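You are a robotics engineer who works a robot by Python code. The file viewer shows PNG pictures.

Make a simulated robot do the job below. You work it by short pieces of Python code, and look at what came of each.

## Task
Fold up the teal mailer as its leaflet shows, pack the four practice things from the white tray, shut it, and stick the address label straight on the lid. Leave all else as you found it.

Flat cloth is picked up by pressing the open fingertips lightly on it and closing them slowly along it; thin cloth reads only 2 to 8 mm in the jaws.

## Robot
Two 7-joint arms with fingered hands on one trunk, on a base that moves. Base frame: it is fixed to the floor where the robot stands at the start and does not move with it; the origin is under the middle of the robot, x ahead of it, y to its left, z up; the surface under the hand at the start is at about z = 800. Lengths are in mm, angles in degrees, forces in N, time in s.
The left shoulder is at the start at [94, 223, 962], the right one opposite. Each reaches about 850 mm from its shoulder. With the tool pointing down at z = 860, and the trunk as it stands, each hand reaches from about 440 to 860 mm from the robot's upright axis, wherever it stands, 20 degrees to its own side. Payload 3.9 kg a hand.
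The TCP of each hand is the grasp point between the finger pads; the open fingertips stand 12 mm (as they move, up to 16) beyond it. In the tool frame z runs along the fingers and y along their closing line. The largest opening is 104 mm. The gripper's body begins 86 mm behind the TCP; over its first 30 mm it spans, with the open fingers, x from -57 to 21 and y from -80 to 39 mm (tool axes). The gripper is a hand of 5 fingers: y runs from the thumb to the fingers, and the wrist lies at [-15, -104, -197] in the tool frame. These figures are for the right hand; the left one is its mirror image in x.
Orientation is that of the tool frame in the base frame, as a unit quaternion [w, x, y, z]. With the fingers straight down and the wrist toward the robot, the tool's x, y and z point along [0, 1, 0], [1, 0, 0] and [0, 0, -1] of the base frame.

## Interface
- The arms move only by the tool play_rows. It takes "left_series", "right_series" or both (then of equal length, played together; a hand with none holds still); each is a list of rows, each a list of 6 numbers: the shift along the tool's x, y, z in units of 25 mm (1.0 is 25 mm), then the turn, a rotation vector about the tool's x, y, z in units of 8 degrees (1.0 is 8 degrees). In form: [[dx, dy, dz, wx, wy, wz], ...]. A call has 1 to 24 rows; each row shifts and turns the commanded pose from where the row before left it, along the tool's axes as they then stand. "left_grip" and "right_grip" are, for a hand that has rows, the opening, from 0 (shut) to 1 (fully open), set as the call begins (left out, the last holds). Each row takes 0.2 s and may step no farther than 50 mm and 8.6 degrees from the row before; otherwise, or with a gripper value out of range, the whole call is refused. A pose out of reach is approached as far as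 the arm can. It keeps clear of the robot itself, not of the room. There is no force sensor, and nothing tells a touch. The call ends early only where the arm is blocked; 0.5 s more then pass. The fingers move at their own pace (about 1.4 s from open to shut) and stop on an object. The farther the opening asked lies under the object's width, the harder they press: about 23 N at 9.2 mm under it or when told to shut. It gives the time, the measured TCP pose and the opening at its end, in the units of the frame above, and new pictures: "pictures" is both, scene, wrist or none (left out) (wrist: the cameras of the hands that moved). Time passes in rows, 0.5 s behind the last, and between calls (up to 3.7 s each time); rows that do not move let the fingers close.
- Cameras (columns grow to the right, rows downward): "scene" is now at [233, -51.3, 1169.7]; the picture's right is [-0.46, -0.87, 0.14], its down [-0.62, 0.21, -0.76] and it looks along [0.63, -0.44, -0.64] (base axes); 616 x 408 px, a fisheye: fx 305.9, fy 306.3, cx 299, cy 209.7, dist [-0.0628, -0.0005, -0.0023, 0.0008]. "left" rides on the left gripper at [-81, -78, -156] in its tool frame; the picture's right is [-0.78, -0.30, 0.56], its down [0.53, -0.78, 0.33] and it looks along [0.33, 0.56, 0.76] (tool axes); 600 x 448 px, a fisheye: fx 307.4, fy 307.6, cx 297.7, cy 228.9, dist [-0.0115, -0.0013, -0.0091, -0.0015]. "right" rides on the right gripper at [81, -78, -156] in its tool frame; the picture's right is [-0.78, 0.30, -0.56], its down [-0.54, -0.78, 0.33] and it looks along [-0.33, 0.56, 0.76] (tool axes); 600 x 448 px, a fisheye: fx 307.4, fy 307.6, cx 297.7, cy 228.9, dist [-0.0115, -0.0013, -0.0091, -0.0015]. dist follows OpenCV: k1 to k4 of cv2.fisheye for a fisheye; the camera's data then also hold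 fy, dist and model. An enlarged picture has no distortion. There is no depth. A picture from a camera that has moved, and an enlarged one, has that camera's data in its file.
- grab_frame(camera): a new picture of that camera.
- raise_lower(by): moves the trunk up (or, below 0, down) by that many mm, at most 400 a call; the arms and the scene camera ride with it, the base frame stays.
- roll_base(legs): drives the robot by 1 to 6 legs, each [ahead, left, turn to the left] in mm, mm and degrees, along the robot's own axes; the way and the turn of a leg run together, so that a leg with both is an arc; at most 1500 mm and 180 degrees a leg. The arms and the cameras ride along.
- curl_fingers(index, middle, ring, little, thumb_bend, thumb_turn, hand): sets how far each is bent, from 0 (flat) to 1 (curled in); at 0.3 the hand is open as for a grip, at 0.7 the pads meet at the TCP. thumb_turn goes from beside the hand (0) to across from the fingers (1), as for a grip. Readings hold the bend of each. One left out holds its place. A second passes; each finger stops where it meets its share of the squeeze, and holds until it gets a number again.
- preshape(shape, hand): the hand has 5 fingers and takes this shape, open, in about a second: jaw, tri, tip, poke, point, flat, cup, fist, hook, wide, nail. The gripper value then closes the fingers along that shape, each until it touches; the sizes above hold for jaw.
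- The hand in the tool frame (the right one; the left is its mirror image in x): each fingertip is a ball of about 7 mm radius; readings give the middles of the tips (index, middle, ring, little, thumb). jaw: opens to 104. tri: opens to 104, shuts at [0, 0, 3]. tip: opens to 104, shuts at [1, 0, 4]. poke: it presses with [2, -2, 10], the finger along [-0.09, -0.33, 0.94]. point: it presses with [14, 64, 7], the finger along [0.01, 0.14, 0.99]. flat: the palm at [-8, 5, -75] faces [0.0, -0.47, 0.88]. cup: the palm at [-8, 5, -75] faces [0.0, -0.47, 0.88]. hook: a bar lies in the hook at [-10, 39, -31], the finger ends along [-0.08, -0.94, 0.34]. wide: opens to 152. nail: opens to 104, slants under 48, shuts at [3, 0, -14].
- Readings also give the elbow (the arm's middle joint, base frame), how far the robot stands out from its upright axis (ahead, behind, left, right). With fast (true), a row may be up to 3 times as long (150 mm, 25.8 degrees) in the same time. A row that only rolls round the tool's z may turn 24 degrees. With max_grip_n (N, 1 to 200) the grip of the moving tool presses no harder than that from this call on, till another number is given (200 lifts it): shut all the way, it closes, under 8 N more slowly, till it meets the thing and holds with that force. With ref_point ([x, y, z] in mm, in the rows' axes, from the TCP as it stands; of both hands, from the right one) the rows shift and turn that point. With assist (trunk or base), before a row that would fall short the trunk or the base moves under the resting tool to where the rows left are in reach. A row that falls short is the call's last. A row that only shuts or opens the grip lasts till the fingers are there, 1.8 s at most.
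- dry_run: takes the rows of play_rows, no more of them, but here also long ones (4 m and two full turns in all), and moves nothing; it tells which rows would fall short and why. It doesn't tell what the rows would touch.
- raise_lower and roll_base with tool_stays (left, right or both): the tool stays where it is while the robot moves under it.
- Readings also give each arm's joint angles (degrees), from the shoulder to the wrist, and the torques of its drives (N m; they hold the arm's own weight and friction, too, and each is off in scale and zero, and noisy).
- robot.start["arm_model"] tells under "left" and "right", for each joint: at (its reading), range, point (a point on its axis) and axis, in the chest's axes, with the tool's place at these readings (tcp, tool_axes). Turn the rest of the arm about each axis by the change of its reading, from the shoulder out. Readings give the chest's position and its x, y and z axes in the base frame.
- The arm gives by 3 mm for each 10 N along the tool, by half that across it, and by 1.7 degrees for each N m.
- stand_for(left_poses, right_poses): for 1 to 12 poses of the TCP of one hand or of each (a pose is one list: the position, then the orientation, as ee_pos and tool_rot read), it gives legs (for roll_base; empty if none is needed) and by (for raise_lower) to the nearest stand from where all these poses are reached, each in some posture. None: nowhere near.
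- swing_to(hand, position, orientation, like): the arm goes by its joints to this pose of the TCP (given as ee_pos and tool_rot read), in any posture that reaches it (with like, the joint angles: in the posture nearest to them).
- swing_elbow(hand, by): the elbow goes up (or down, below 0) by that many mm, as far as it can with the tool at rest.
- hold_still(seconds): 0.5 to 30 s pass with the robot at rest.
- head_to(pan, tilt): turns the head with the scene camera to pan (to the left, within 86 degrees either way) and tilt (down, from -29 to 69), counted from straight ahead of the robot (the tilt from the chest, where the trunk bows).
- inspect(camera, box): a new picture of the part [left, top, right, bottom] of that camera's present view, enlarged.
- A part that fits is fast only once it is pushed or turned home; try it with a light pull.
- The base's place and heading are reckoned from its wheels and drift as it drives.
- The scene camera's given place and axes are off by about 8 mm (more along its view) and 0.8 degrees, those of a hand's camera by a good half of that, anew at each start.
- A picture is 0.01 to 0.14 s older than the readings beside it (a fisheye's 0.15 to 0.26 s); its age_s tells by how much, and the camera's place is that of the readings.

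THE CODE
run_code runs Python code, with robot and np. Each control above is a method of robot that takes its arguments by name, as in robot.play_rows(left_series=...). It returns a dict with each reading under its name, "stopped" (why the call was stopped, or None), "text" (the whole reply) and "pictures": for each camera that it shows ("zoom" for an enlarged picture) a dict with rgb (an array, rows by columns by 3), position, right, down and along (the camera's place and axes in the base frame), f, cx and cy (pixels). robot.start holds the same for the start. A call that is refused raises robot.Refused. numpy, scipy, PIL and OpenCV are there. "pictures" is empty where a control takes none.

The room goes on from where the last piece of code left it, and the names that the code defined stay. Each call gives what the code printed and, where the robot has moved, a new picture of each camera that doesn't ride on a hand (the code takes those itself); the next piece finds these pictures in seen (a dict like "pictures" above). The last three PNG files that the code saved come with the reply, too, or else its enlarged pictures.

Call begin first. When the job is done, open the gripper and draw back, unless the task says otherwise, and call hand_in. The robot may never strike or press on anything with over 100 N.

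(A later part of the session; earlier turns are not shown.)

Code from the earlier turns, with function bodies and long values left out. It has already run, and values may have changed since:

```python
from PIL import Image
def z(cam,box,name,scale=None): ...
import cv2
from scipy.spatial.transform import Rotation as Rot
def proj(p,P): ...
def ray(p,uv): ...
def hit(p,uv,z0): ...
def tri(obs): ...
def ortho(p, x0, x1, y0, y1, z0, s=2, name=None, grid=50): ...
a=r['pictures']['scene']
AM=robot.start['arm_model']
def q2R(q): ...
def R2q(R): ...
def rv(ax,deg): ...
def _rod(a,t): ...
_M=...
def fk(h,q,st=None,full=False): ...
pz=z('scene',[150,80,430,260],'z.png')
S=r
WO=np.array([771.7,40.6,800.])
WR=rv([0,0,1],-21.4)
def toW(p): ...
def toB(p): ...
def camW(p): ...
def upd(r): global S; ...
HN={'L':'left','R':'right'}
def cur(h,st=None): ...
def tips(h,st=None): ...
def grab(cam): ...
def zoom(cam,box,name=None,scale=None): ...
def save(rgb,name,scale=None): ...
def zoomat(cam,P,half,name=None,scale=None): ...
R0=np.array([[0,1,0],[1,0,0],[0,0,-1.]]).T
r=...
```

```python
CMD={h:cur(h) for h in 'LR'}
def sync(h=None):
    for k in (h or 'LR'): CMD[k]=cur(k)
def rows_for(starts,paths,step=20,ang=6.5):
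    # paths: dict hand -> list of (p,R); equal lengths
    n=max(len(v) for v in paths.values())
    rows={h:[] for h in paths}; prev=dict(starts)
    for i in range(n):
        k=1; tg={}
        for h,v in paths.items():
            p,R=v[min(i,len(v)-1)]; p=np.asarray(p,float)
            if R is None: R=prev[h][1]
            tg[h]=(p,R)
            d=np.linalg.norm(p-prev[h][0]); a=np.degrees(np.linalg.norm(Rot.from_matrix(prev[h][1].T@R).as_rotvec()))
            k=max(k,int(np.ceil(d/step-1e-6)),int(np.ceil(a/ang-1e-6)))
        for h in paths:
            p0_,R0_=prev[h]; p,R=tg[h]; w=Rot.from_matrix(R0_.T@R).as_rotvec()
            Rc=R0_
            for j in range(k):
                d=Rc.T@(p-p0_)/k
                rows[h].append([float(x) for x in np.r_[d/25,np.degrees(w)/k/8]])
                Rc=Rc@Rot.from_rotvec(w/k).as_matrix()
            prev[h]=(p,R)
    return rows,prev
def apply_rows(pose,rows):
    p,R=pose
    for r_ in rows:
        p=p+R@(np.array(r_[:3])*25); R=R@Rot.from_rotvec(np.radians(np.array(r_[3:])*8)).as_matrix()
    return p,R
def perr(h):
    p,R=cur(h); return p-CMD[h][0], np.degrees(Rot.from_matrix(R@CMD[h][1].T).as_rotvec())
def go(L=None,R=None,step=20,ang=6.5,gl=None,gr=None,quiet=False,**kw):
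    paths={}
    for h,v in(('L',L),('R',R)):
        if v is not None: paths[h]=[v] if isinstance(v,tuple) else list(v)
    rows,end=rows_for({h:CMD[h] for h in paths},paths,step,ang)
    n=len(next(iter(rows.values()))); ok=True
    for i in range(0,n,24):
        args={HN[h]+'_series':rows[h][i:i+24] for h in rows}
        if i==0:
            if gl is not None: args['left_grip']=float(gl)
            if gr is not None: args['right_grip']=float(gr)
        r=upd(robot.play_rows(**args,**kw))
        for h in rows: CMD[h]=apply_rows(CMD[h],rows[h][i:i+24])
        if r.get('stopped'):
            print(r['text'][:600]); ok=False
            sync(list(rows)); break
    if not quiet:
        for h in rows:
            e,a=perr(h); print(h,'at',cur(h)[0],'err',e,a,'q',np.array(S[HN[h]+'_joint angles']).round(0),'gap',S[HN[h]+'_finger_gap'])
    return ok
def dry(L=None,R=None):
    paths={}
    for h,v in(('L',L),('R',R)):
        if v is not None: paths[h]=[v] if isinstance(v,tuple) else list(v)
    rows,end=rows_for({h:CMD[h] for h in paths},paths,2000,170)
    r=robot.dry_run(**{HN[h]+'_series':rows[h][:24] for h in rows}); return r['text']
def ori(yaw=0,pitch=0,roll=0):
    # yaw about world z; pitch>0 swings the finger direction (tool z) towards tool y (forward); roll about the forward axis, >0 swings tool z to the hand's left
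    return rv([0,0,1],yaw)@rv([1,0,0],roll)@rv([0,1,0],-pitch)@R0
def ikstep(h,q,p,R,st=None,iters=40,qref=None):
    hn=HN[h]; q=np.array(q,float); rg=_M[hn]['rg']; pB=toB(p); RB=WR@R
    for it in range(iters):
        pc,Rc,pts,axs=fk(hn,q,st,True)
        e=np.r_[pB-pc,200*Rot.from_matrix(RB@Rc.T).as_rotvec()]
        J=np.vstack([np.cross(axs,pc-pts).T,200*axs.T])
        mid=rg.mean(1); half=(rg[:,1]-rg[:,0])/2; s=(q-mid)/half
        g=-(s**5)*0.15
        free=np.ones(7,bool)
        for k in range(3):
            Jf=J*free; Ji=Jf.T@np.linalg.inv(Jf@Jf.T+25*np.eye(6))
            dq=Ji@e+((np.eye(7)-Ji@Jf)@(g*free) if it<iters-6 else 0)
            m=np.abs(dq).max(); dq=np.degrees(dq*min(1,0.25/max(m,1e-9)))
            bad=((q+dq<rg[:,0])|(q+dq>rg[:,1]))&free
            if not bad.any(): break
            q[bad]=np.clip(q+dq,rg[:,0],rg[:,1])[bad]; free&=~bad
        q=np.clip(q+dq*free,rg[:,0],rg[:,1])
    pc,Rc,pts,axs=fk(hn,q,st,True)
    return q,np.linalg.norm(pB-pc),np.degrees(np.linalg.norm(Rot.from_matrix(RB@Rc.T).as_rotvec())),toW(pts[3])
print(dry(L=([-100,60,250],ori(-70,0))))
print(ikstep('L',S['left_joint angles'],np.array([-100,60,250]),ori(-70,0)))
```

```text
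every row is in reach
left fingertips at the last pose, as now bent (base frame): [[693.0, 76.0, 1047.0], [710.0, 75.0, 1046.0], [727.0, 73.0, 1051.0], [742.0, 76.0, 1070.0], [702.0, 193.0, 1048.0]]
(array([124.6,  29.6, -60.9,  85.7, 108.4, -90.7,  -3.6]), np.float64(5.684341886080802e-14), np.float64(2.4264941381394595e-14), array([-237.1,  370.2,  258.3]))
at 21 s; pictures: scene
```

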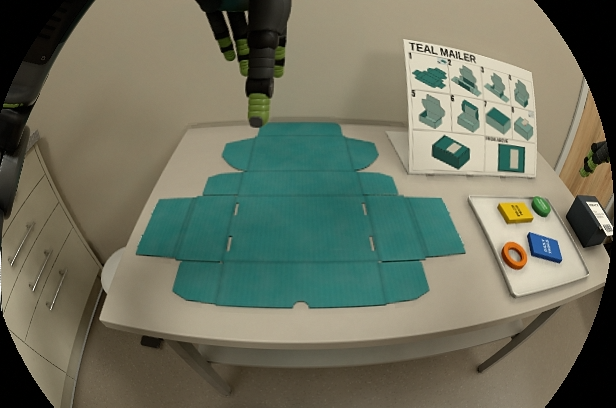

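```python
go(L=([-100,30,250],ori(-85,0)))
upd(robot.preshape(shape='nail',hand='left'))
upd(robot.head_to(pan=0,tilt=10))
def sideview(p,c,half,s,name=None,ax=('y','z'),grid=20):
    # plane x=c[0] seen from the robot
    ys=np.arange(c[1]+half,c[1]-half,-1/s); zs=np.arange(c[2]+half,c[2]-half,-1/s)
    Z,Y=np.meshgrid(zs,ys,indexing='ij')
    uv=proj(p,np.stack([np.full_like(Y,c[0]),Y,Z],-1)).astype(np.float32)
    im=cv2.remap(p['rgb'],uv[...,0],uv[...,1],cv2.INTER_CUBIC)
    if name: save(im,name)
    return im
ims=[]
for g in (1.0,0.4,0.0):
    go(L=[CMD['L']]*5,gl=g)
    print(S['left_fingertips'],S['left_bend'])
    ims.append(zoomat('scene',CMD['L'][0]+[0,0,40],100)['rgb'])
save(np.hstack(ims),'a.png')
save(zoomat('scene',CMD['L'][0]+[0,0,15],35)['rgb'],'b.png')
```

```text
L at [-100.8   30.8  249.4] err [-0.8  0.8 -0.6] [-0.1  0.2  0.3] q [120.  21. -53.  79. 108. -97. -16.] gap 103.7
L at [-100.9   30.7  249.4] err [-0.9  0.7 -0.6] [-0.1  0.2  0.3] q [120.  21. -53.  79. 108. -97. -16.] gap 97.7
[[0.2, 57.6, 1.4], [9.1, -3.4, -46.8], [24.9, -6.8, -55.5], [36.2, -8.0, -62.2], [-0.1, -60.3, 1.4]] [0.31, 0.93, 0.95, 0.96, 0.3, 0.97]
L at [-100.9   30.7  249.4] err [-0.9  0.7 -0.6] [-0.1  0.2  0.3] q [120.  21. -53.  79. 108. -97. -16.] gap 42.3
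[[-1.0, 28.0, -14.7], [9.1, -3.4, -46.8], [24.8, -6.8, -56.2], [36.7, -7.9, -61.7], [-0.8, -28.8, -15.6]] [0.64, 0.93, 0.95, 0.96, 0.42, 1.0]
L at [-100.9   30.7  249.4] err [-0.9  0.7 -0.6] [-0.1  0.2  0.3] q [120.  21. -53.  79. 108. -97. -16.] gap 0.0
[[-3.9, 2.8, -14.5], [9.0, -3.0, -54.7], [24.9, -7.5, -61.0], [35.9, -7.6, -66.6], [-2.2, -5.5, -15.3]] [0.77, 0.97, 0.99, 1.0, 0.51, 1.0]
at 34 s; pictures: scene, a.png, b.png
```

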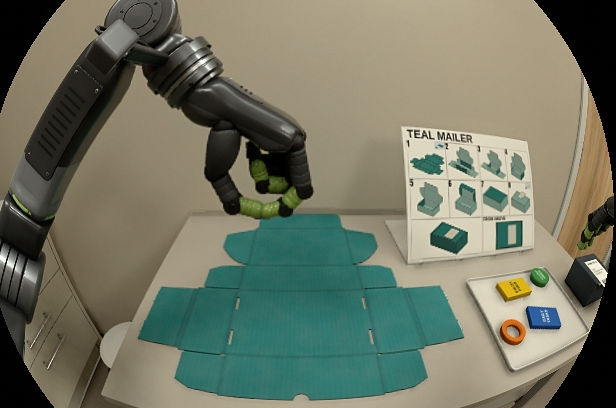

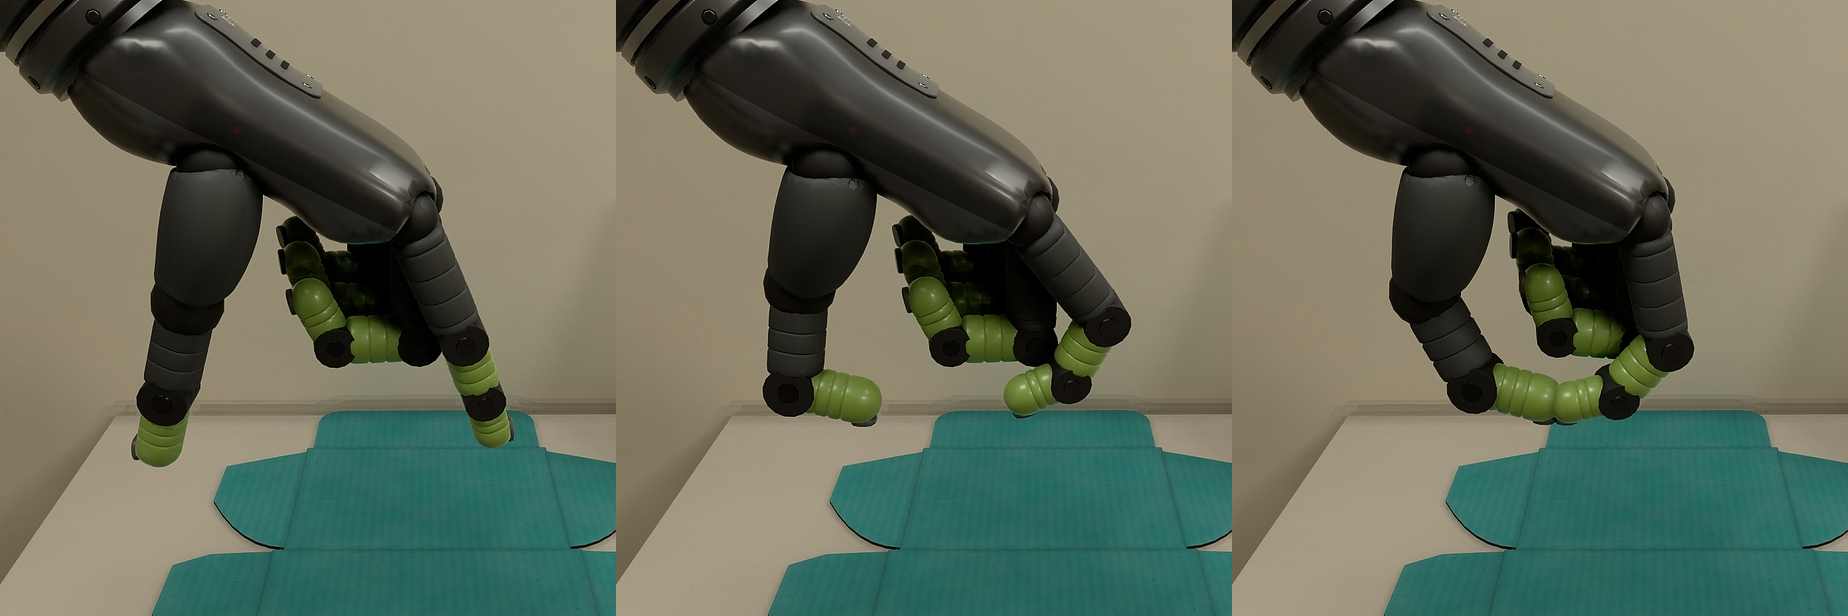

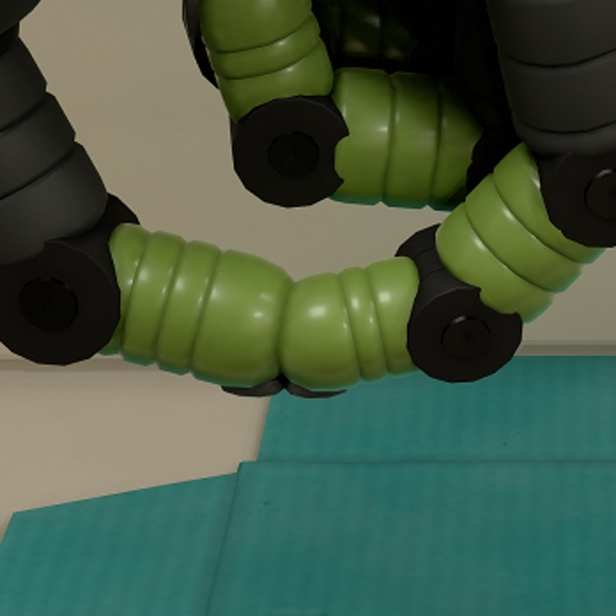

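```python
CH={0:dict(S)}
for i in (1,2):
    r=upd(robot.raise_lower(by=100)); CH[100*i]=dict(r)
    print(toW(r['chest position']),np.array(r['chest axes'])@WR*100,r['trunk travel left (down, up)'],cur('L')[0],cur('R')[0],r['stands out'])
print(toW(CH[0]['chest position']))
sync()
r=upd(robot.head_to(pan=0,tilt=40))
```

```text
[-598.8   -1.7  283.5] [[ 99.1   0.  -13.4]
 [  0.  100.    0.2]
 [ 13.4  -0.2  99.1]] [-200.0, 191.0] [-98.1  30.4 348.2] [-185.  -432.3  316.1] [574.0, 415.0, 350.0, 600.0]
[-626.5   -1.7  386.7] [[100.   -0.   -3.2]
 [  0.  100.    0.2]
 [  3.2  -0.2 100. ]] [-300.0, 91.0] [-99.2  30.7 447.9] [-184.4 -432.5  415.9] [573.0, 367.0, 312.0, 594.0]
[-551.6   -1.   174.4]
at 39 s; pictures: scene
```

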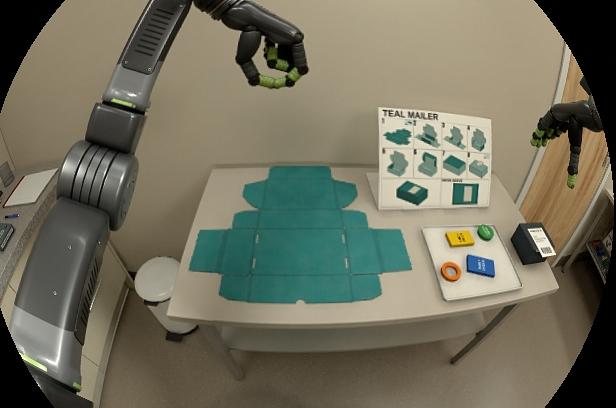

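```python
pz=zoom('scene',[180,150,420,320])
ortho(pz,-230,420,-330,350,3,1.8,'top.png')
pz2=zoom('scene',[410,200,570,310],'b.png',1.5)
def best_ik(h,p,R,st,n=6,seed=0):
    rng=np.random.default_rng(seed); hn=HN[h]; rg=_M[hn]['rg']; out=[]
    q0=np.array([70,50,-30,90,90,-60,0.]) if h=='L' else np.array([70,50,-30,90,90,-60,0.])
    for i in range(n):
        q=np.array(S[hn+'_joint angles']) if i==0 else np.clip(q0+rng.normal(0,35,7),rg[:,0],rg[:,1])
        q,e,a,el=ikstep(h,q,np.array(p,float),R,st,60)
        m=min((q-rg[:,0]).min(),(rg[:,1]-q).min())
        out.append((e+3*a>2,-m,q,e,a,el))
    out.sort(key=lambda t:(t[0],t[1] if not t[0] else t[3]+3*t[4])); return out[0]
for name,h,p,R in [('front scoop','R',[-135,-50,5],ori(0)),('front scoop30','R',[-135,-50,5],ori(30)),('hold','L',[30,60,10],ori(-80)),('far','R',[250,-200,5],ori(0)),('far2','R',[160,-200,5],ori(60)),('side','R',[0,-270,5],ori(90)),('side L','L',[0,270,5],ori(-90)),('top','R',[60,-100,250],ori(60,30))]:
    for k in CH:
        b_=best_ik(h,p,R,CH[k],3); print(name,k,'fail' if b_[0] else 'ok',round(-b_[1]),b_[2].round(0),b_[5].round(0))
```

```text
front scoop 0 ok 17 [120.  30. -95. 127.  63. -89.  98.] [-228. -367.  229.]
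front scoop 100 ok 28 [ 86.  29. -92. 116.  40. -87.  89.] [-272. -366.  217.]
front scoop 200 ok 36 [ 59.  27. -84. 103.  23. -79.  79.] [-334. -352.  223.]
front scoop30 0 ok 17 [106.  39. -81. 127.  63. -78.  59.] [-249. -414.  162.]
front scoop30 100 ok 28 [ 76.  37. -79. 116.  46. -70.  50.] [-306. -404.  180.]
front scoop30 200 ok 42 [ 55.  33. -77. 102.  35. -60.  43.] [-356. -384.  220.]
hold 0 ok 37 [ 98.  23. -64.  67.  97. -78. -39.] [-209.  336.  124.]
hold 100 ok 37 [ 80.  14. -61.  46.  91. -73. -57.] [-251.  286.  191.]
hold 200 fail 18 [ 69.   2. -48.  20.  81. -68. -77.] [-281.  219.  270.]
far 0 fail 14 [105.   5. -58.  16.  51. -60.  10.] [-187. -236.  164.]
far 100 fail 18 [ 84.   7. -69.  20.  55. -47.  17.] [-241. -245.  210.]
far 200 fail 0 [ 69.  -1. -79.   2.  64. -33.  12.] [-285. -196.  264.]
far2 0 fail 14 [106.  13. -55.  16.  87. -79. -61.] [-192. -281.  169.]
far2 100 fail 19 [ 83.  13. -46.  21.  78. -67. -64.] [-245. -280.  212.]
far2 200 fail 0 [ 73.   5. -59.   2.  97. -62. -79.] [-274. -233.  293.]
side 0 ok 24 [ 98.  45. -65.  65. 111. -91. -68.] [-273. -441.  134.]
side 100 ok 27 [ 80.  33. -60.  43. 102. -88. -84.] [-288. -387.  200.]
side 200 fail 3 [  74.   15.  -59.    5.   98.  -84. -109.] [-281. -293.  296.]
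side L 0 ok 24 [ 98.  45. -65.  65. 111. -91. -68.] [-272.  442.  134.]
side L 100 ok 27 [ 80.  33. -60.  43. 102. -88. -84.] [-288.  387.  200.]
side L 200 fail 3 [  74.   15.  -59.    5.   99.  -84. -109.] [-281.  293.  296.]
top 0 ok 44 [105.  30. -42.  71.  96. -71. -22.] [-224. -374.  168.]
top 100 ok 51 [ 84.  28. -41.  66.  95. -64. -34.] [-270. -364.  222.]
top 200 ok 47 [ 69.  24. -40.  59.  95. -59. -48.] [-302. -344.  280.]
at 39 s; pictures: top.png, b.png
```

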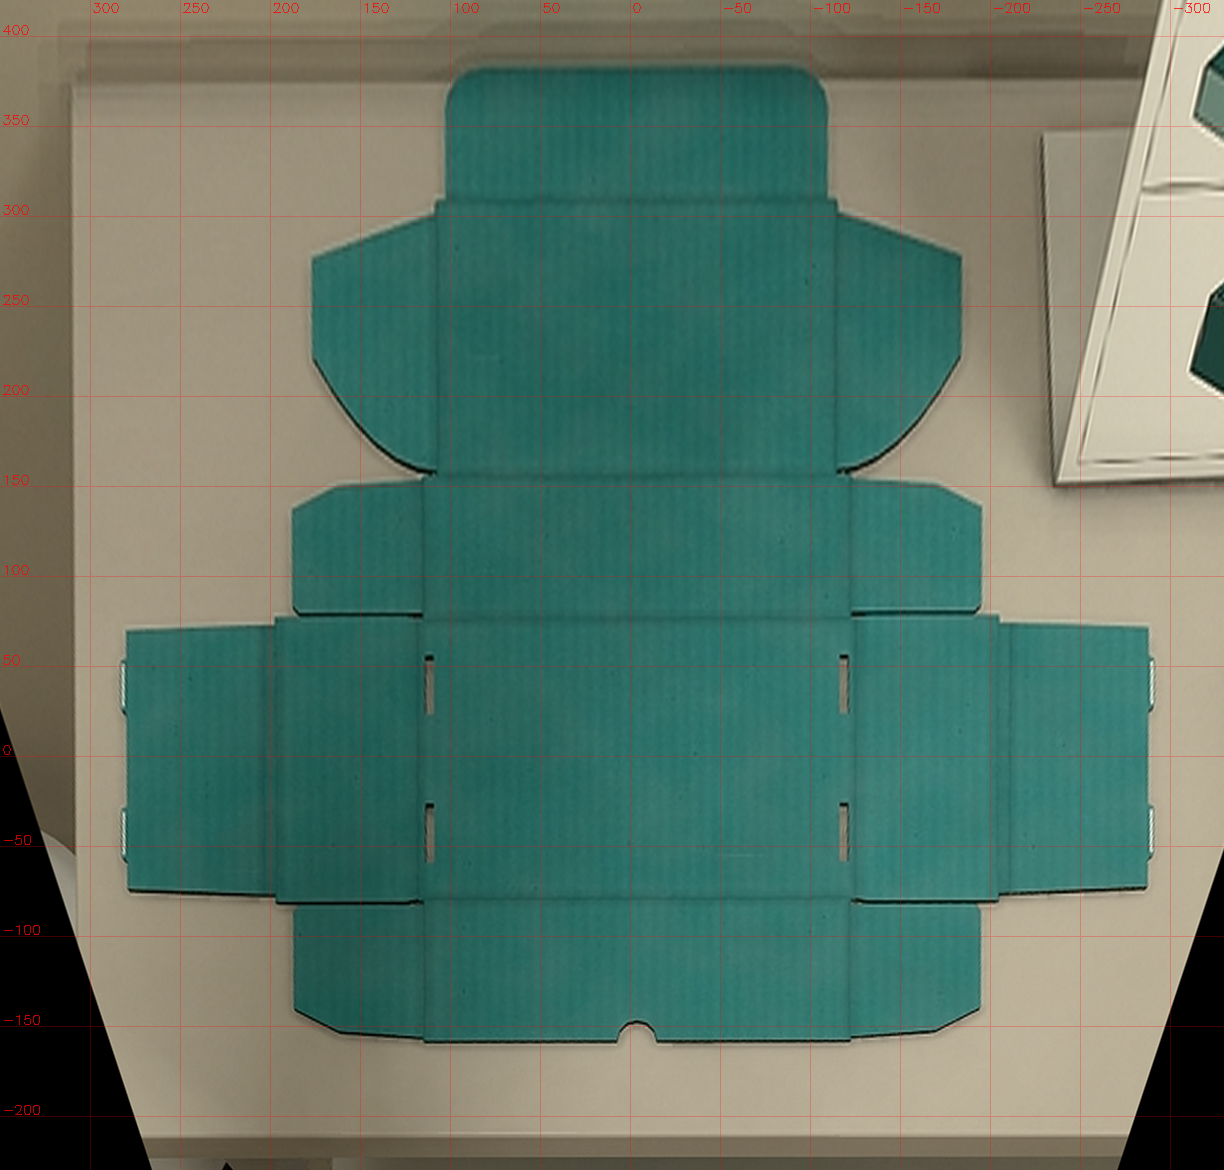

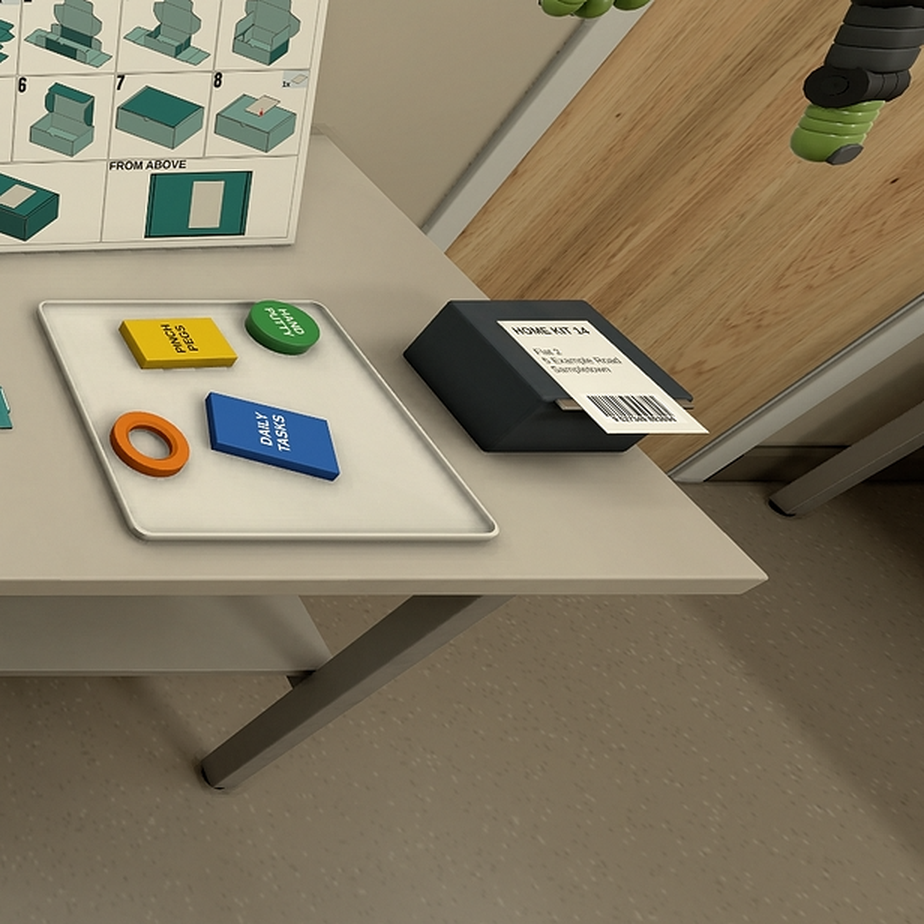

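```python
r=upd(robot.raise_lower(by=-110))
r=upd(robot.roll_base(legs=[[70,0,0]]))
sync()
print(toW(r['chest position']),cur('L')[0],cur('R')[0])
for name,h,p,R in [('front scoop','R',[-135,-50,5],ori(0)),('front scoop30','R',[-135,-50,5],ori(30)),('hold','L',[30,60,10],ori(-80)),('far','R',[250,-200,5],ori(0)),('far2','R',[160,-200,5],ori(60)),('far3','L',[120,170,5],ori(-80)),('side','R',[0,-270,5],ori(90)),('side L','L',[0,270,5],ori(-90)),('top','R',[60,-100,250],ori(60,30))]:
    b_=best_ik(h,p,R,S,3); print(name,'fail' if b_[0] else 'ok',round(-b_[1]),b_[2].round(0),b_[5].round(0),b_[3].round(1))
    print('   ',dry(**{h:(p,R)}).split('\n')[0][:300])
```

```text
[-525.4   -0.4  272.3] [-31.5  30.5 342.4] [-116.5 -432.6  308.6]
front scoop ok 13 [ 93.  29. -99. 131.  43. -93. 103.] [-193. -363.  235.] 0.0
    right hand would fall short: row 1 (row 1: joint 1, 2 at its end (1 is at the shoulder); short by 49.0 mm and 0.0 degrees; another posture of the arm reaches the last pose; with assist the robot looks for a place from which the rows are in reach)
front scoop30 ok 13 [ 78.  40. -83. 131.  42. -77.  62.] [-239. -417.  179.] 0.0
    every row is in reach
hold ok 45 [ 77.  27. -65.  76.  90. -70. -39.] [-205.  357.  166.] 0.0
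    every row is in reach
far fail 18 [ 87.   7. -60.  20.  52. -52.  12.] [-165. -247.  215.] 8.8
    right hand would fall short: row 1 (row 1: joint 1, 2 at its end (1 is at the shoulder); short by 121.0 mm and 0.0 degrees; the last pose is in reach with the trunk moved by -100.0 mm; with assist the robot looks for a place from which the rows are in reach)
far2 ok 30 [ 82.  18. -46.  32.  80. -74. -58.] [-182. -312.  189.] 0.0
    right hand would fall short: row 1 (row 1: joint 1, 2 at its end (1 is at the shoulder); short by 60.0 mm and 8.0 degrees; another posture of the arm reaches the last pose; with assist the robot looks for a place from which the rows are in reach)
far3 ok 35 [ 83.  20. -58.  37.  94. -80. -70.] [-183.  321.  193.] 0.0
    every row is in reach
side ok 33 [ 74.  49. -61.  73. 107. -82. -71.] [-276. -458.  182.] 0.0
    every row is in reach
side L ok 33 [ 74.  49. -61.  74. 107. -82. -71.] [-275.  459.  182.] 0.0
    every row is in reach
top ok 54 [ 81.  39. -43.  88.  95. -61. -20.] [-230. -415.  202.] 0.0
    every row is in reach
at 43 s; pictures: scene
```

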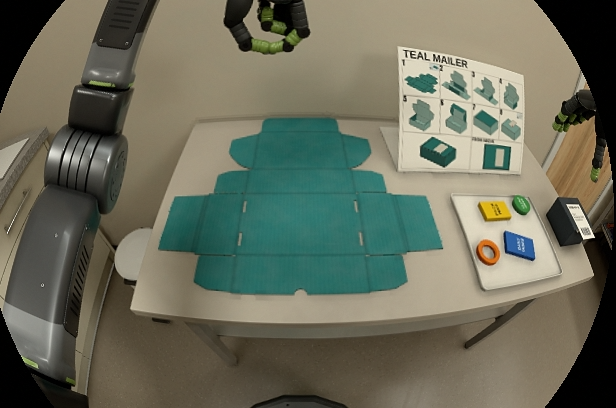

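```python
def swing(h,p,R,like=None):
    kw={} if like is None else dict(like=[float(x) for x in like])
    r=upd(robot.swing_to(hand=HN[h],position=[float(x) for x in toB(p)],orientation=R2q(WR@R),**kw))
    sync(h); print(h,cur(h)[0],np.array(S[HN[h]+'_joint angles']).round(0))
go(L=([-20,140,200],ori(-70,0)))
b_=best_ik('R',[-60,-190,220],ori(50),S,1); print(b_)
swing('R',[-60,-190,220],ori(50),like=[85,40,-50,95,85,-85,15])
cl=grab('left'); cr=grab('right'); cs=grab('scene')
save(np.hstack([cl['rgb'],cr['rgb']]),'a.png')
save(np.hstack([ortho(c,-230,250,-310,310,3,1.0) for c in (cl,cr,cs)]),'b.png')
```

```text
L at [-19.2 140.3 199.1] err [ 0.8  0.3 -0.9] [0.1 0.  0. ] q [ 82.  35. -40.  93.  89. -95. -18.] gap 0.0
(np.False_, np.float64(-21.85183994230195), array([-34.6, 125.1,  56.9, 107.5, 120.2, -53. ,  -6.5]), np.float64(4.696037092872503e-13), np.float64(9.728264537892651e-15), array([-342.7, -480.2,  409.2]))
R [ -62.5 -190.4  219.8] [ 94.  55. -55. 108.  95. -84.   5.]
at 49 s; pictures: scene, a.png, b.png
```

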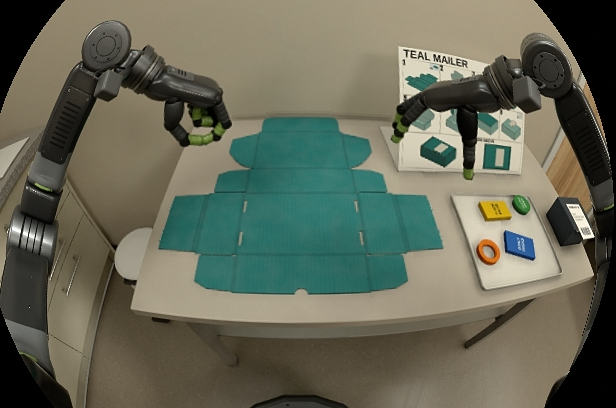

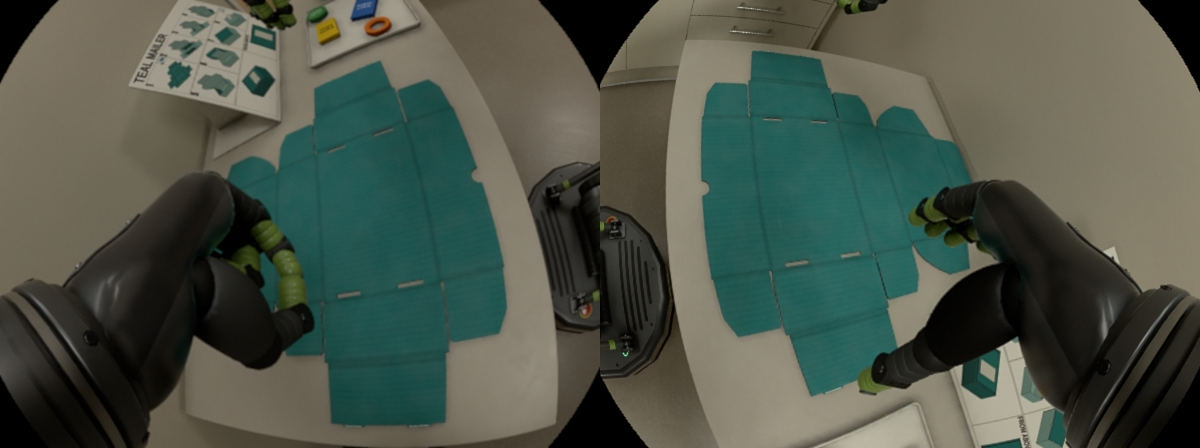

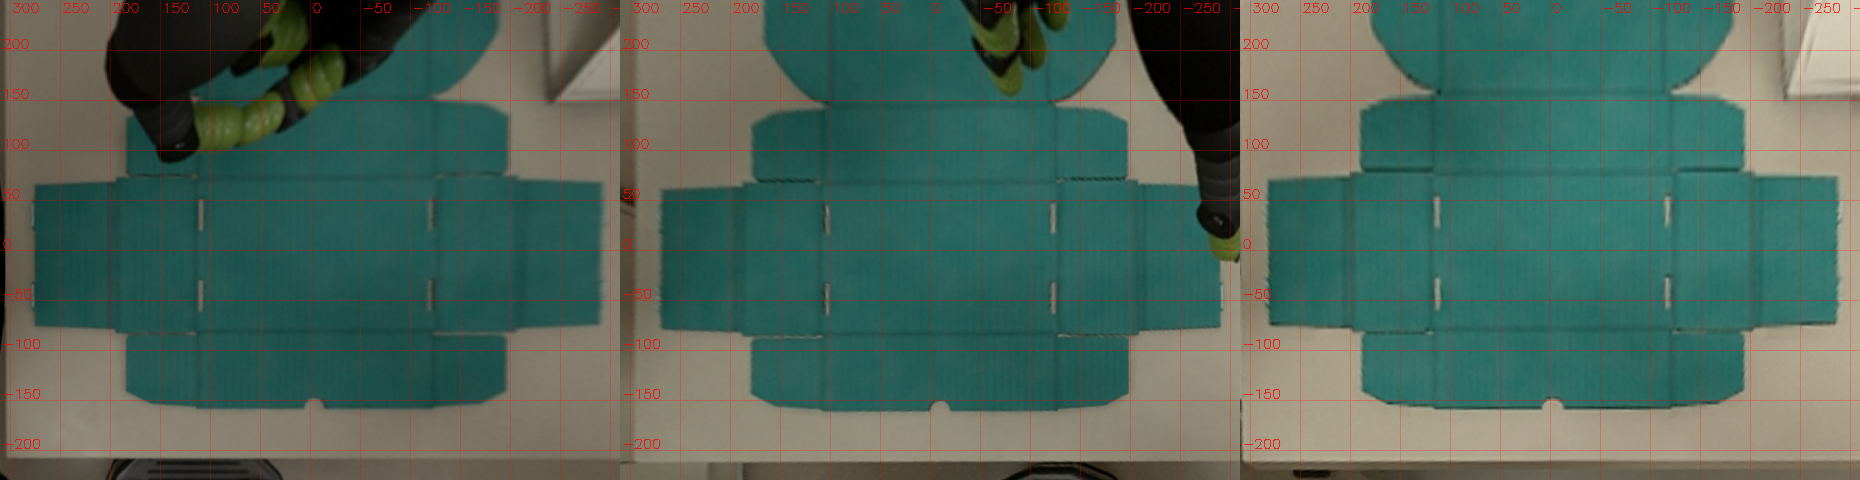

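```python
import datetime
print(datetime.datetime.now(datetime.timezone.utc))
CAL=[('left',cl),('right',cr),('scene',cs)]
posesL=[([20,100,130],ori(-90,0)),([-30,150,150],ori(-30,10)),([-20,160,110],ori(-60,25)),([-60,170,200],ori(-100,10)),([0,170,150],ori(-50,0,-15))]
posesR=[([20,-130,130],ori(90,0)),([-30,-150,150],ori(30,10)),([-20,-160,110],ori(60,25)),([-60,-170,200],ori(100,10)),([0,-170,150],ori(50,0,15))]
for a_,b_ in zip(posesL,posesR):
    go(L=a_,R=b_,step=25,ang=8)
    upd(robot.hold_still(seconds=0.6))
    CAL+= [('left',grab('left')),('right',grab('right'))]
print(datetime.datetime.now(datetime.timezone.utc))
save(np.vstack([np.hstack([c['rgb'] for n,c in CAL[3:] if n==k]) for k in('left','right')]),'a.png',0.6)
```

```text
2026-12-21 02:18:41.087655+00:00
L at [ 18.7 101.  127.6] err [-1.3  1.  -2.4] [-0.   0.1 -0.1] q [ 81.  25. -46.  76.  91. -94. -45.] gap 0.0
R at [  21.7 -128.1  130.2] err [1.7 1.9 0.2] [-0.2 -0.2  0.4] q [ 88.  32. -58.  75. 102. -88. -49.] gap 101.3
L at [-30.7 151.4 149.3] err [-0.7  1.4 -0.7] [ 0.1 -0.1 -0. ] q [ 68.  46. -39. 120.  60. -83.  27.] gap 0.0
R at [ -27.6 -150.4  151.2] err [ 2.4 -0.4  1.2] [-0.2  0.   0.2] q [ 83.  54. -59. 120.  65. -71.  33.] gap 101.3
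L at [-20.1 161.  108. ] err [-0.1  1.  -2. ] [0.1 0.3 0. ] q [ 51.  52. -30. 108.  92. -58. -25.] gap 0.0
R at [ -16.4 -158.6  111. ] err [3.6 1.4 1. ] [-0.2  0.1  0.5] q [ 68.  61. -54. 107. 103. -44. -28.] gap 101.3
L at [-61.8 170.7 198.9] err [-1.8  0.7 -1.1] [ 0.3 -0.  -0.1] q [  79.   40.  -37.   88.  112. -101.  -47.] gap 0.0
R at [ -57.1 -170.3  199.8] err [ 2.9 -0.3 -0.2] [-0.3  0.2  0.5] q [ 89.  46. -54.  87. 122. -92. -52.] gap 101.3
L at [ -0.5 169.3 148. ] err [-0.5 -0.7 -2. ] [0.1 0.5 0.2] q [ 78.  42. -45.  89.  92. -85.  -4.] gap 0.0
R at [   3.  -168.8  149.6] err [ 3.   1.2 -0.4] [-0.4  0.   0.3] q [ 90.  47. -64.  88. 103. -75.  -6.] gap 101.3
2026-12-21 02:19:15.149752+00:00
at 61 s; pictures: scene, a.png
```

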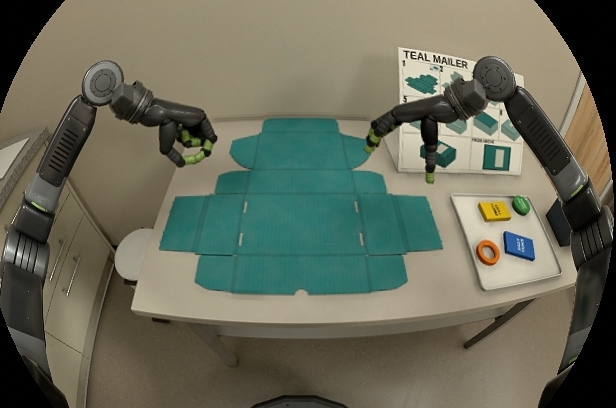

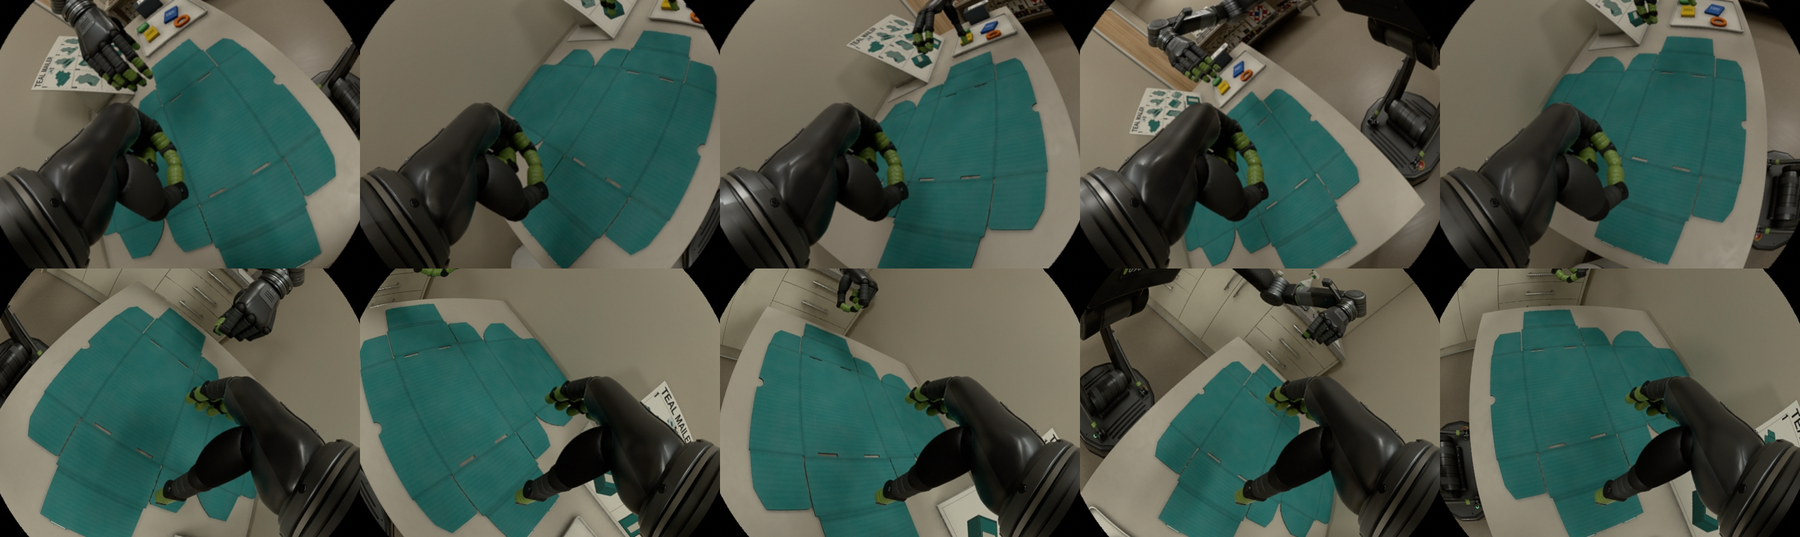

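```python
from scipy.optimize import least_squares
ref=zoom('scene',[150,110,450,310])
csn=grab('scene'); CAL[2]=('scene',csn)
def patch(c,P,half,s=2):
    xs=P[0]+half-np.arange(int(2*half*s)+1)/s; ys=P[1]+half-np.arange(int(2*half*s)+1)/s
    X,Y=np.meshgrid(xs,ys,indexing='ij'); uv=proj(c,np.stack([X,Y,np.full_like(X,P[2])],-1)).astype(np.float32)
    im=cv2.remap(c['rgb'],uv[...,0],uv[...,1],cv2.INTER_CUBIC).astype(np.float32)
    return im[...,0]/(im[...,1]+im[...,2]+10)*2
F=[]
for sy in(1,-1):
    for x,y in[(40,115),(-42,115),(-145,185),(-82,192),(78,192),(140,185),(-73,283),(71,283),(156,120)]: F.append([x,sy*y-2,1.5])
F.append([-153,-2,1.5]); F=np.array(F,float)
OBS=[]
for ci,(n,c) in enumerate(CAL):
    for fi,P in enumerate(F):
        T=patch(ref,P,22); I=patch(c,P,36)
        res=cv2.matchTemplate(I,cv2.GaussianBlur(T,(0,0),1.2),cv2.TM_CCOEFF_NORMED); _,mx,_,(cx_,cy_)=cv2.minMaxLoc(res)
        if mx>0.8 and 0<cx_<res.shape[1]-1 and 0<cy_<res.shape[0]-1:
            dx=(res[cy_,cx_-1]-res[cy_,cx_+1])/(2*(res[cy_,cx_-1]-2*mx+res[cy_,cx_+1])); dy=(res[cy_-1,cx_]-res[cy_+1,cx_])/(2*(res[cy_-1,cx_]-2*mx+res[cy_+1,cx_]))
            Q=P+np.array([14-(cy_+dy)/2,14-(cx_+dx)/2,0]); uv=proj(c,Q)
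            if 10<uv[0]<590 and 10<uv[1]<c['rgb'].shape[0]-10: OBS.append((ci,fi,uv))
print(len(OBS))
def corr(c,x):
    q=dict(c); M=np.array([c['right'],c['down'],c['along']]).T
    q['position']=c['position']+M@x[:3]; M2=M@Rot.from_rotvec(np.radians(x[3:6])).as_matrix()
    q['right'],q['down'],q['along']=M2.T; return q
IDX={'left':0,'right':1,'scene':2}
def resf(x,show=False):
    P=np.c_[x[19:].reshape(-1,2),np.full(len(F),x[18])]
    cams=[corr(c,x[6*IDX[n]:6*IDX[n]+6]) for n,c in CAL]
    r=np.array([proj(cams[ci],P[fi])-uv for ci,fi,uv in OBS])
    if show: return r
    return np.r_[r.ravel()/0.6,x[:18]/np.array([3,3,3,.4,.4,.4]*2+[6,6,8,.7,.7,.7]),(x[19:]-F[:,:2].ravel())/50]
x0=np.r_[np.zeros(18),1.5,F[:,:2].ravel()]
sol=least_squares(resf,x0,loss='soft_l1')
np.set_printoptions(precision=2)
print(sol.x[:18].reshape(3,6),sol.x[18]); r_=resf(sol.x,True); print(np.median(np.abs(r_)),np.percentile(np.abs(r_),90))
print(sol.x[19:].reshape(-1,2)-F[:,:2])
np.set_printoptions(precision=1)
```

```text
192
[[-3.23  0.86 -0.64 -0.18  0.75  0.2 ]
 [-6.23 -3.11 -2.47  0.16  0.74  0.33]
 [-0.83 -1.18  2.11 -0.61  0.18  0.31]] 0.7641487210180772
0.26092805805176056 0.8900998291856721
[[ -4.4   -1.06]
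 [ -3.1   -0.33]
 [ -1.13  -0.35]
 [ -1.43  -0.65]
 [ -5.48  -2.48]
 [ -7.35  -2.49]
 [ -1.09  -1.76]
 [ -4.94  -3.62]
 [ -6.43  -4.39]
 [ -5.79   0.96]
 [ -4.72   1.06]
 [ -3.61   2.19]
 [ -4.14   2.02]
 [ -8.47   1.91]
 [-10.27   1.88]
 [ -5.34   3.42]
 [ -9.05   3.08]
 [ -8.51   2.29]
 [ -1.75   0.91]]
at 61 s; pictures: 092_zoom.png
```

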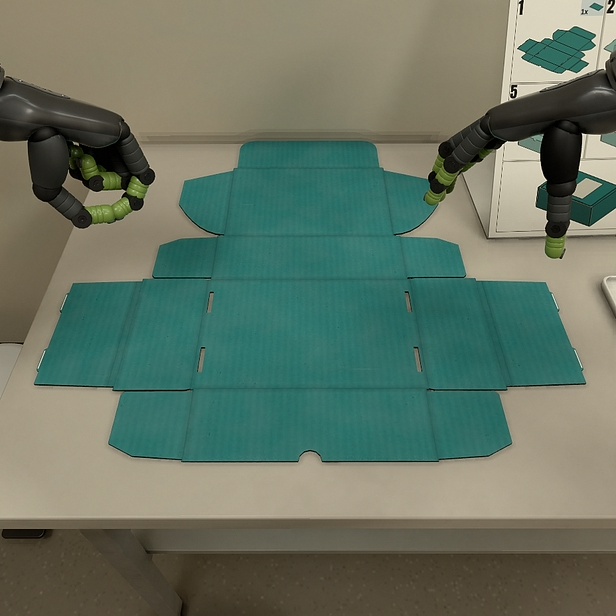

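```python
CX={k:sol.x[6*i:6*i+6].copy() for k,i in IDX.items()}
def grab(cam): return corr(camW(robot.grab_frame(camera=cam)['pictures'][cam]),CX[cam])
def zoom(cam,box,name=None,scale=None):
    p=corr(camW(robot.inspect(camera=cam,box=[int(b) for b in box])['pictures']['zoom']),CX[cam])
    if name: save(p['rgb'],name,scale)
    return p
ref=zoom('scene',[150,110,450,310])
ortho(ref,-220,200,-310,310,2.2,2,'top.png')
upd(robot.preshape(shape='poke',hand='left'))
upd(robot.preshape(shape='nail',hand='right'))
sync()
go(L=([30,60,40],ori(-75,0)),R=([-80,-170,150],ori(30,0)),gr=0.42)
print(S['left_fingertips'],S['right_fingertips'],S['right_bend'])
for zc in (20,16,14,12,11,10,9):
    go(L=([30,60,zc],ori(-75,0)),quiet=True)
    print(zc,cur('L')[0],tips('L')[0],S['left_fingertips'][0],S['left_joint torques'])
```

```text
L at [30.1 61.4 40.9] err [0.1 1.4 0.9] [ 0.2 -0.2  0.1] q [ 74.  26. -54.  81.  81. -76. -31.] gap 0.0
R at [ -81.5 -171.4  151.1] err [-1.5 -1.4  1.1] [0.  0.1 0.1] q [ 93.  58. -67. 124.  77. -77.  36.] gap 43.6
[[-2.1, 0.0, 3.2], [9.1, -3.6, -47.2], [24.8, -7.4, -55.5], [36.8, -9.4, -61.9], [-6.6, -2.9, -40.9]] [[0.1, 29.2, -13.7], [-8.8, -2.9, -47.0], [-25.0, -6.8, -55.4], [-35.5, -8.7, -61.1], [1.0, -30.5, -15.2]] [0.62, 0.93, 0.95, 0.96, 0.4, 1.0]
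20 [31.5 60.8 23. ] [29.5 60.2 19.8] [-2.1, 0.0, 3.2] [18.27, 0.46, 6.82, 3.51, 0.49, 0.76, 0.08]
16 [30.6 60.5 17.3] [28.6 60.  14.1] [-2.1, 0.0, 3.2] [17.58, 1.43, 6.9, 4.05, 0.41, 0.95, 0.09]
14 [30.9 61.6 16.4] [28.9 61.1 13.2] [-2.1, 0.0, 3.2] [17.64, 0.67, 6.74, 3.73, 0.38, 0.99, 0.14]
12 [30.7 61.5 13.5] [28.6 61.7 10.4] [-2.0, -0.7, 3.1] [17.49, 0.99, 6.48, 3.26, 0.25, 0.75, 0.07]
11 [31.1 61.3 13.7] [28.  60.9 10.4] [-3.1, -0.5, 3.3] [16.47, 1.36, 5.79, 3.1, 0.42, 0.34, 0.07]
10 [31.  61.5 13.6] [27.9 61.1 10.3] [-3.1, -0.5, 3.3] [15.8, 1.42, 5.49, 2.66, 0.09, 0.72, 0.02]
9 [31.9 60.7 14. ] [30.2 61.6 11.5] [-1.5, -1.3, 2.5] [15.25, 1.45, 4.64, 2.61, -0.15, 0.4, 0.06]
at 70 s; pictures: scene, top.png
```

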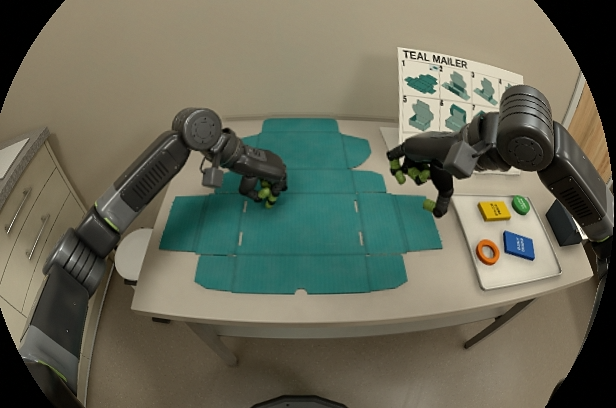

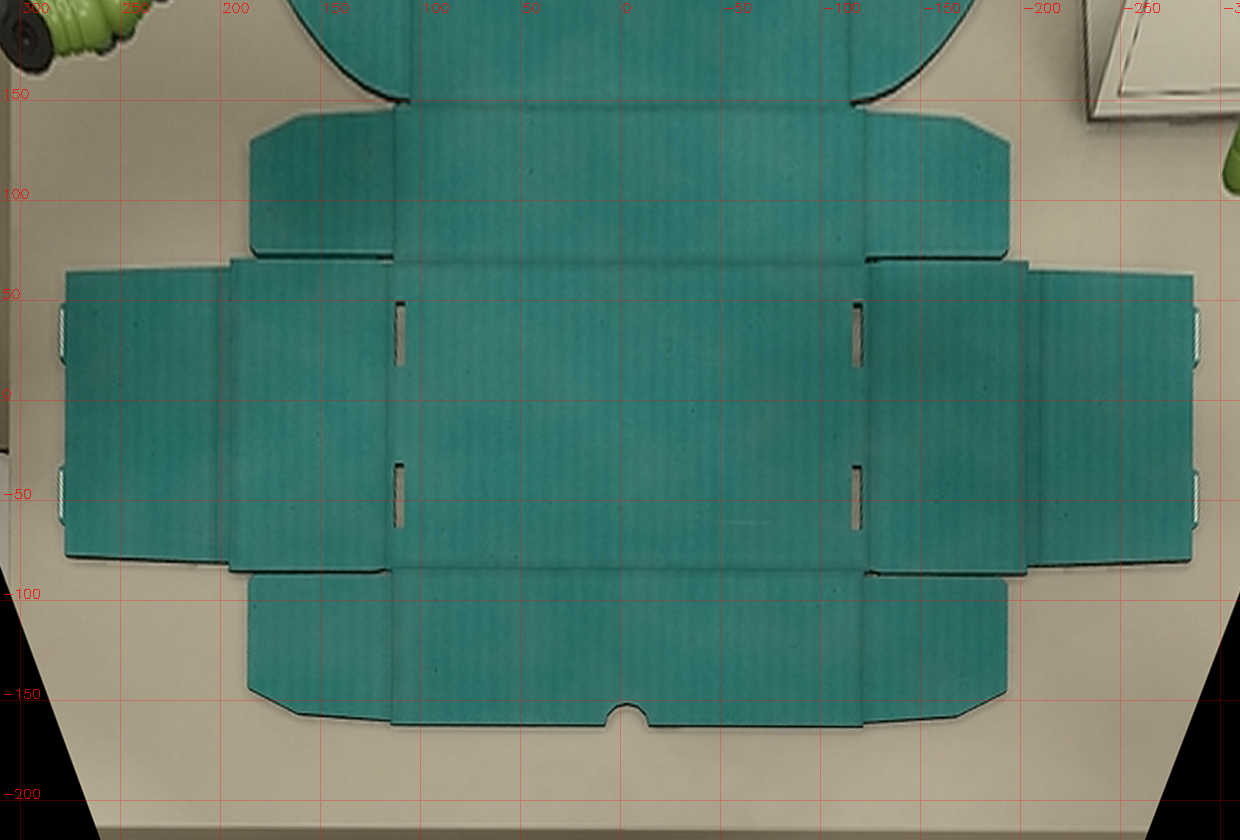

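```python
BX=dict(p=np.array([-7.7,-4.3,0.]),yaw=0.0)
def bp(p): return BX['p']+rv([0,0,1],BX['yaw'])@np.asarray(p,float)
def bR(R): return rv([0,0,1],BX['yaw'])@R
def unb(p): return (np.asarray(p,float)-BX['p'])@rv([0,0,1],BX['yaw'])
def at(pt,P,R):
    # pose (W) that puts the tool point pt at box point P with box orientation R
    Rw=bR(R); return (bp(P)-Rw@np.asarray(pt,float),Rw)
PKL=np.array([-2.1,0,3.2]); PKR=np.array([2.1,0,3.2])
go(L=([30,60,25],ori(-75,0)),quiet=True)
go(L=[at(PKL,[5,40,22],ori(-75)),at(PKL,[5,40,10],ori(-75))],step=10,quiet=True)
go(L=at(PKL,[5,40,5.5],ori(-75)),step=2.5)
THR=np.array([1.0,-30.5,-15.2])
Rs=ori(20,3)
go(R=[at(THR,[-172,-35,60],Rs),at(THR,[-172,-35,25],Rs)])
for zc in (16,13,11,10,9,8):
    go(R=at(THR,[-172,-35,zc],Rs),quiet=True)
    print(zc,unb(tips('R')[4]),unb(tips('R')[0]),S['right_fingertips'][4],S['right_joint torques'])
zoomat('right',tips('R')[4],60,'a.png'); zoomat('left',tips('R')[4],60,'b.png')
```

```text
L at [ 1.5 35.3 13.1] err [ 2.2 -1.   4.4] [-0.1 -0.4  0.1] q [ 70.  26. -56.  88.  78. -73. -26.] gap 0.0
R at [-151.9  -31.7    9.6] err [-1.9 -2.2 -1.8] [-0.1  0.1 -0.1] q [ 80.  32. -86. 135.  35. -90.  79.] gap 43.6
16 [-173.8  -36.    15. ] [-117.3  -16.5   16.4] [1.0, -30.5, -15.2] [13.05, 0.49, 3.63, 1.65, -0.76, 0.16, 0.08]
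13 [-172.9  -35.8   12.8] [-116.5  -16.4   14.4] [1.0, -30.5, -15.2] [12.79, 0.3, 3.6, 2.4, -0.87, -0.04, 0.14]
11 [-173.1  -36.3   11.5] [-116.6  -16.8   13.1] [1.0, -30.5, -15.2] [12.64, -0.27, 3.54, 2.15, -0.87, -0.07, 0.16]
10 [-172.3  -35.2   10. ] [-115.8  -15.8   11.6] [1.0, -30.5, -15.2] [12.81, 0.95, 3.72, 1.82, -0.69, 0.08, 0.11]
9 [-172.2  -34.8    8.3] [-115.8  -15.3    9.9] [1.0, -30.5, -15.2] [12.64, 0.65, 3.68, 1.89, -0.74, 0.1, 0.1]
8 [-172.3  -35.1    8. ] [-115.8  -15.7    9.4] [1.0, -30.5, -15.2] [12.45, 0.38, 3.34, 2.07, -0.42, -0.14, 0.11]
at 80 s; pictures: scene, a.png, b.png
```

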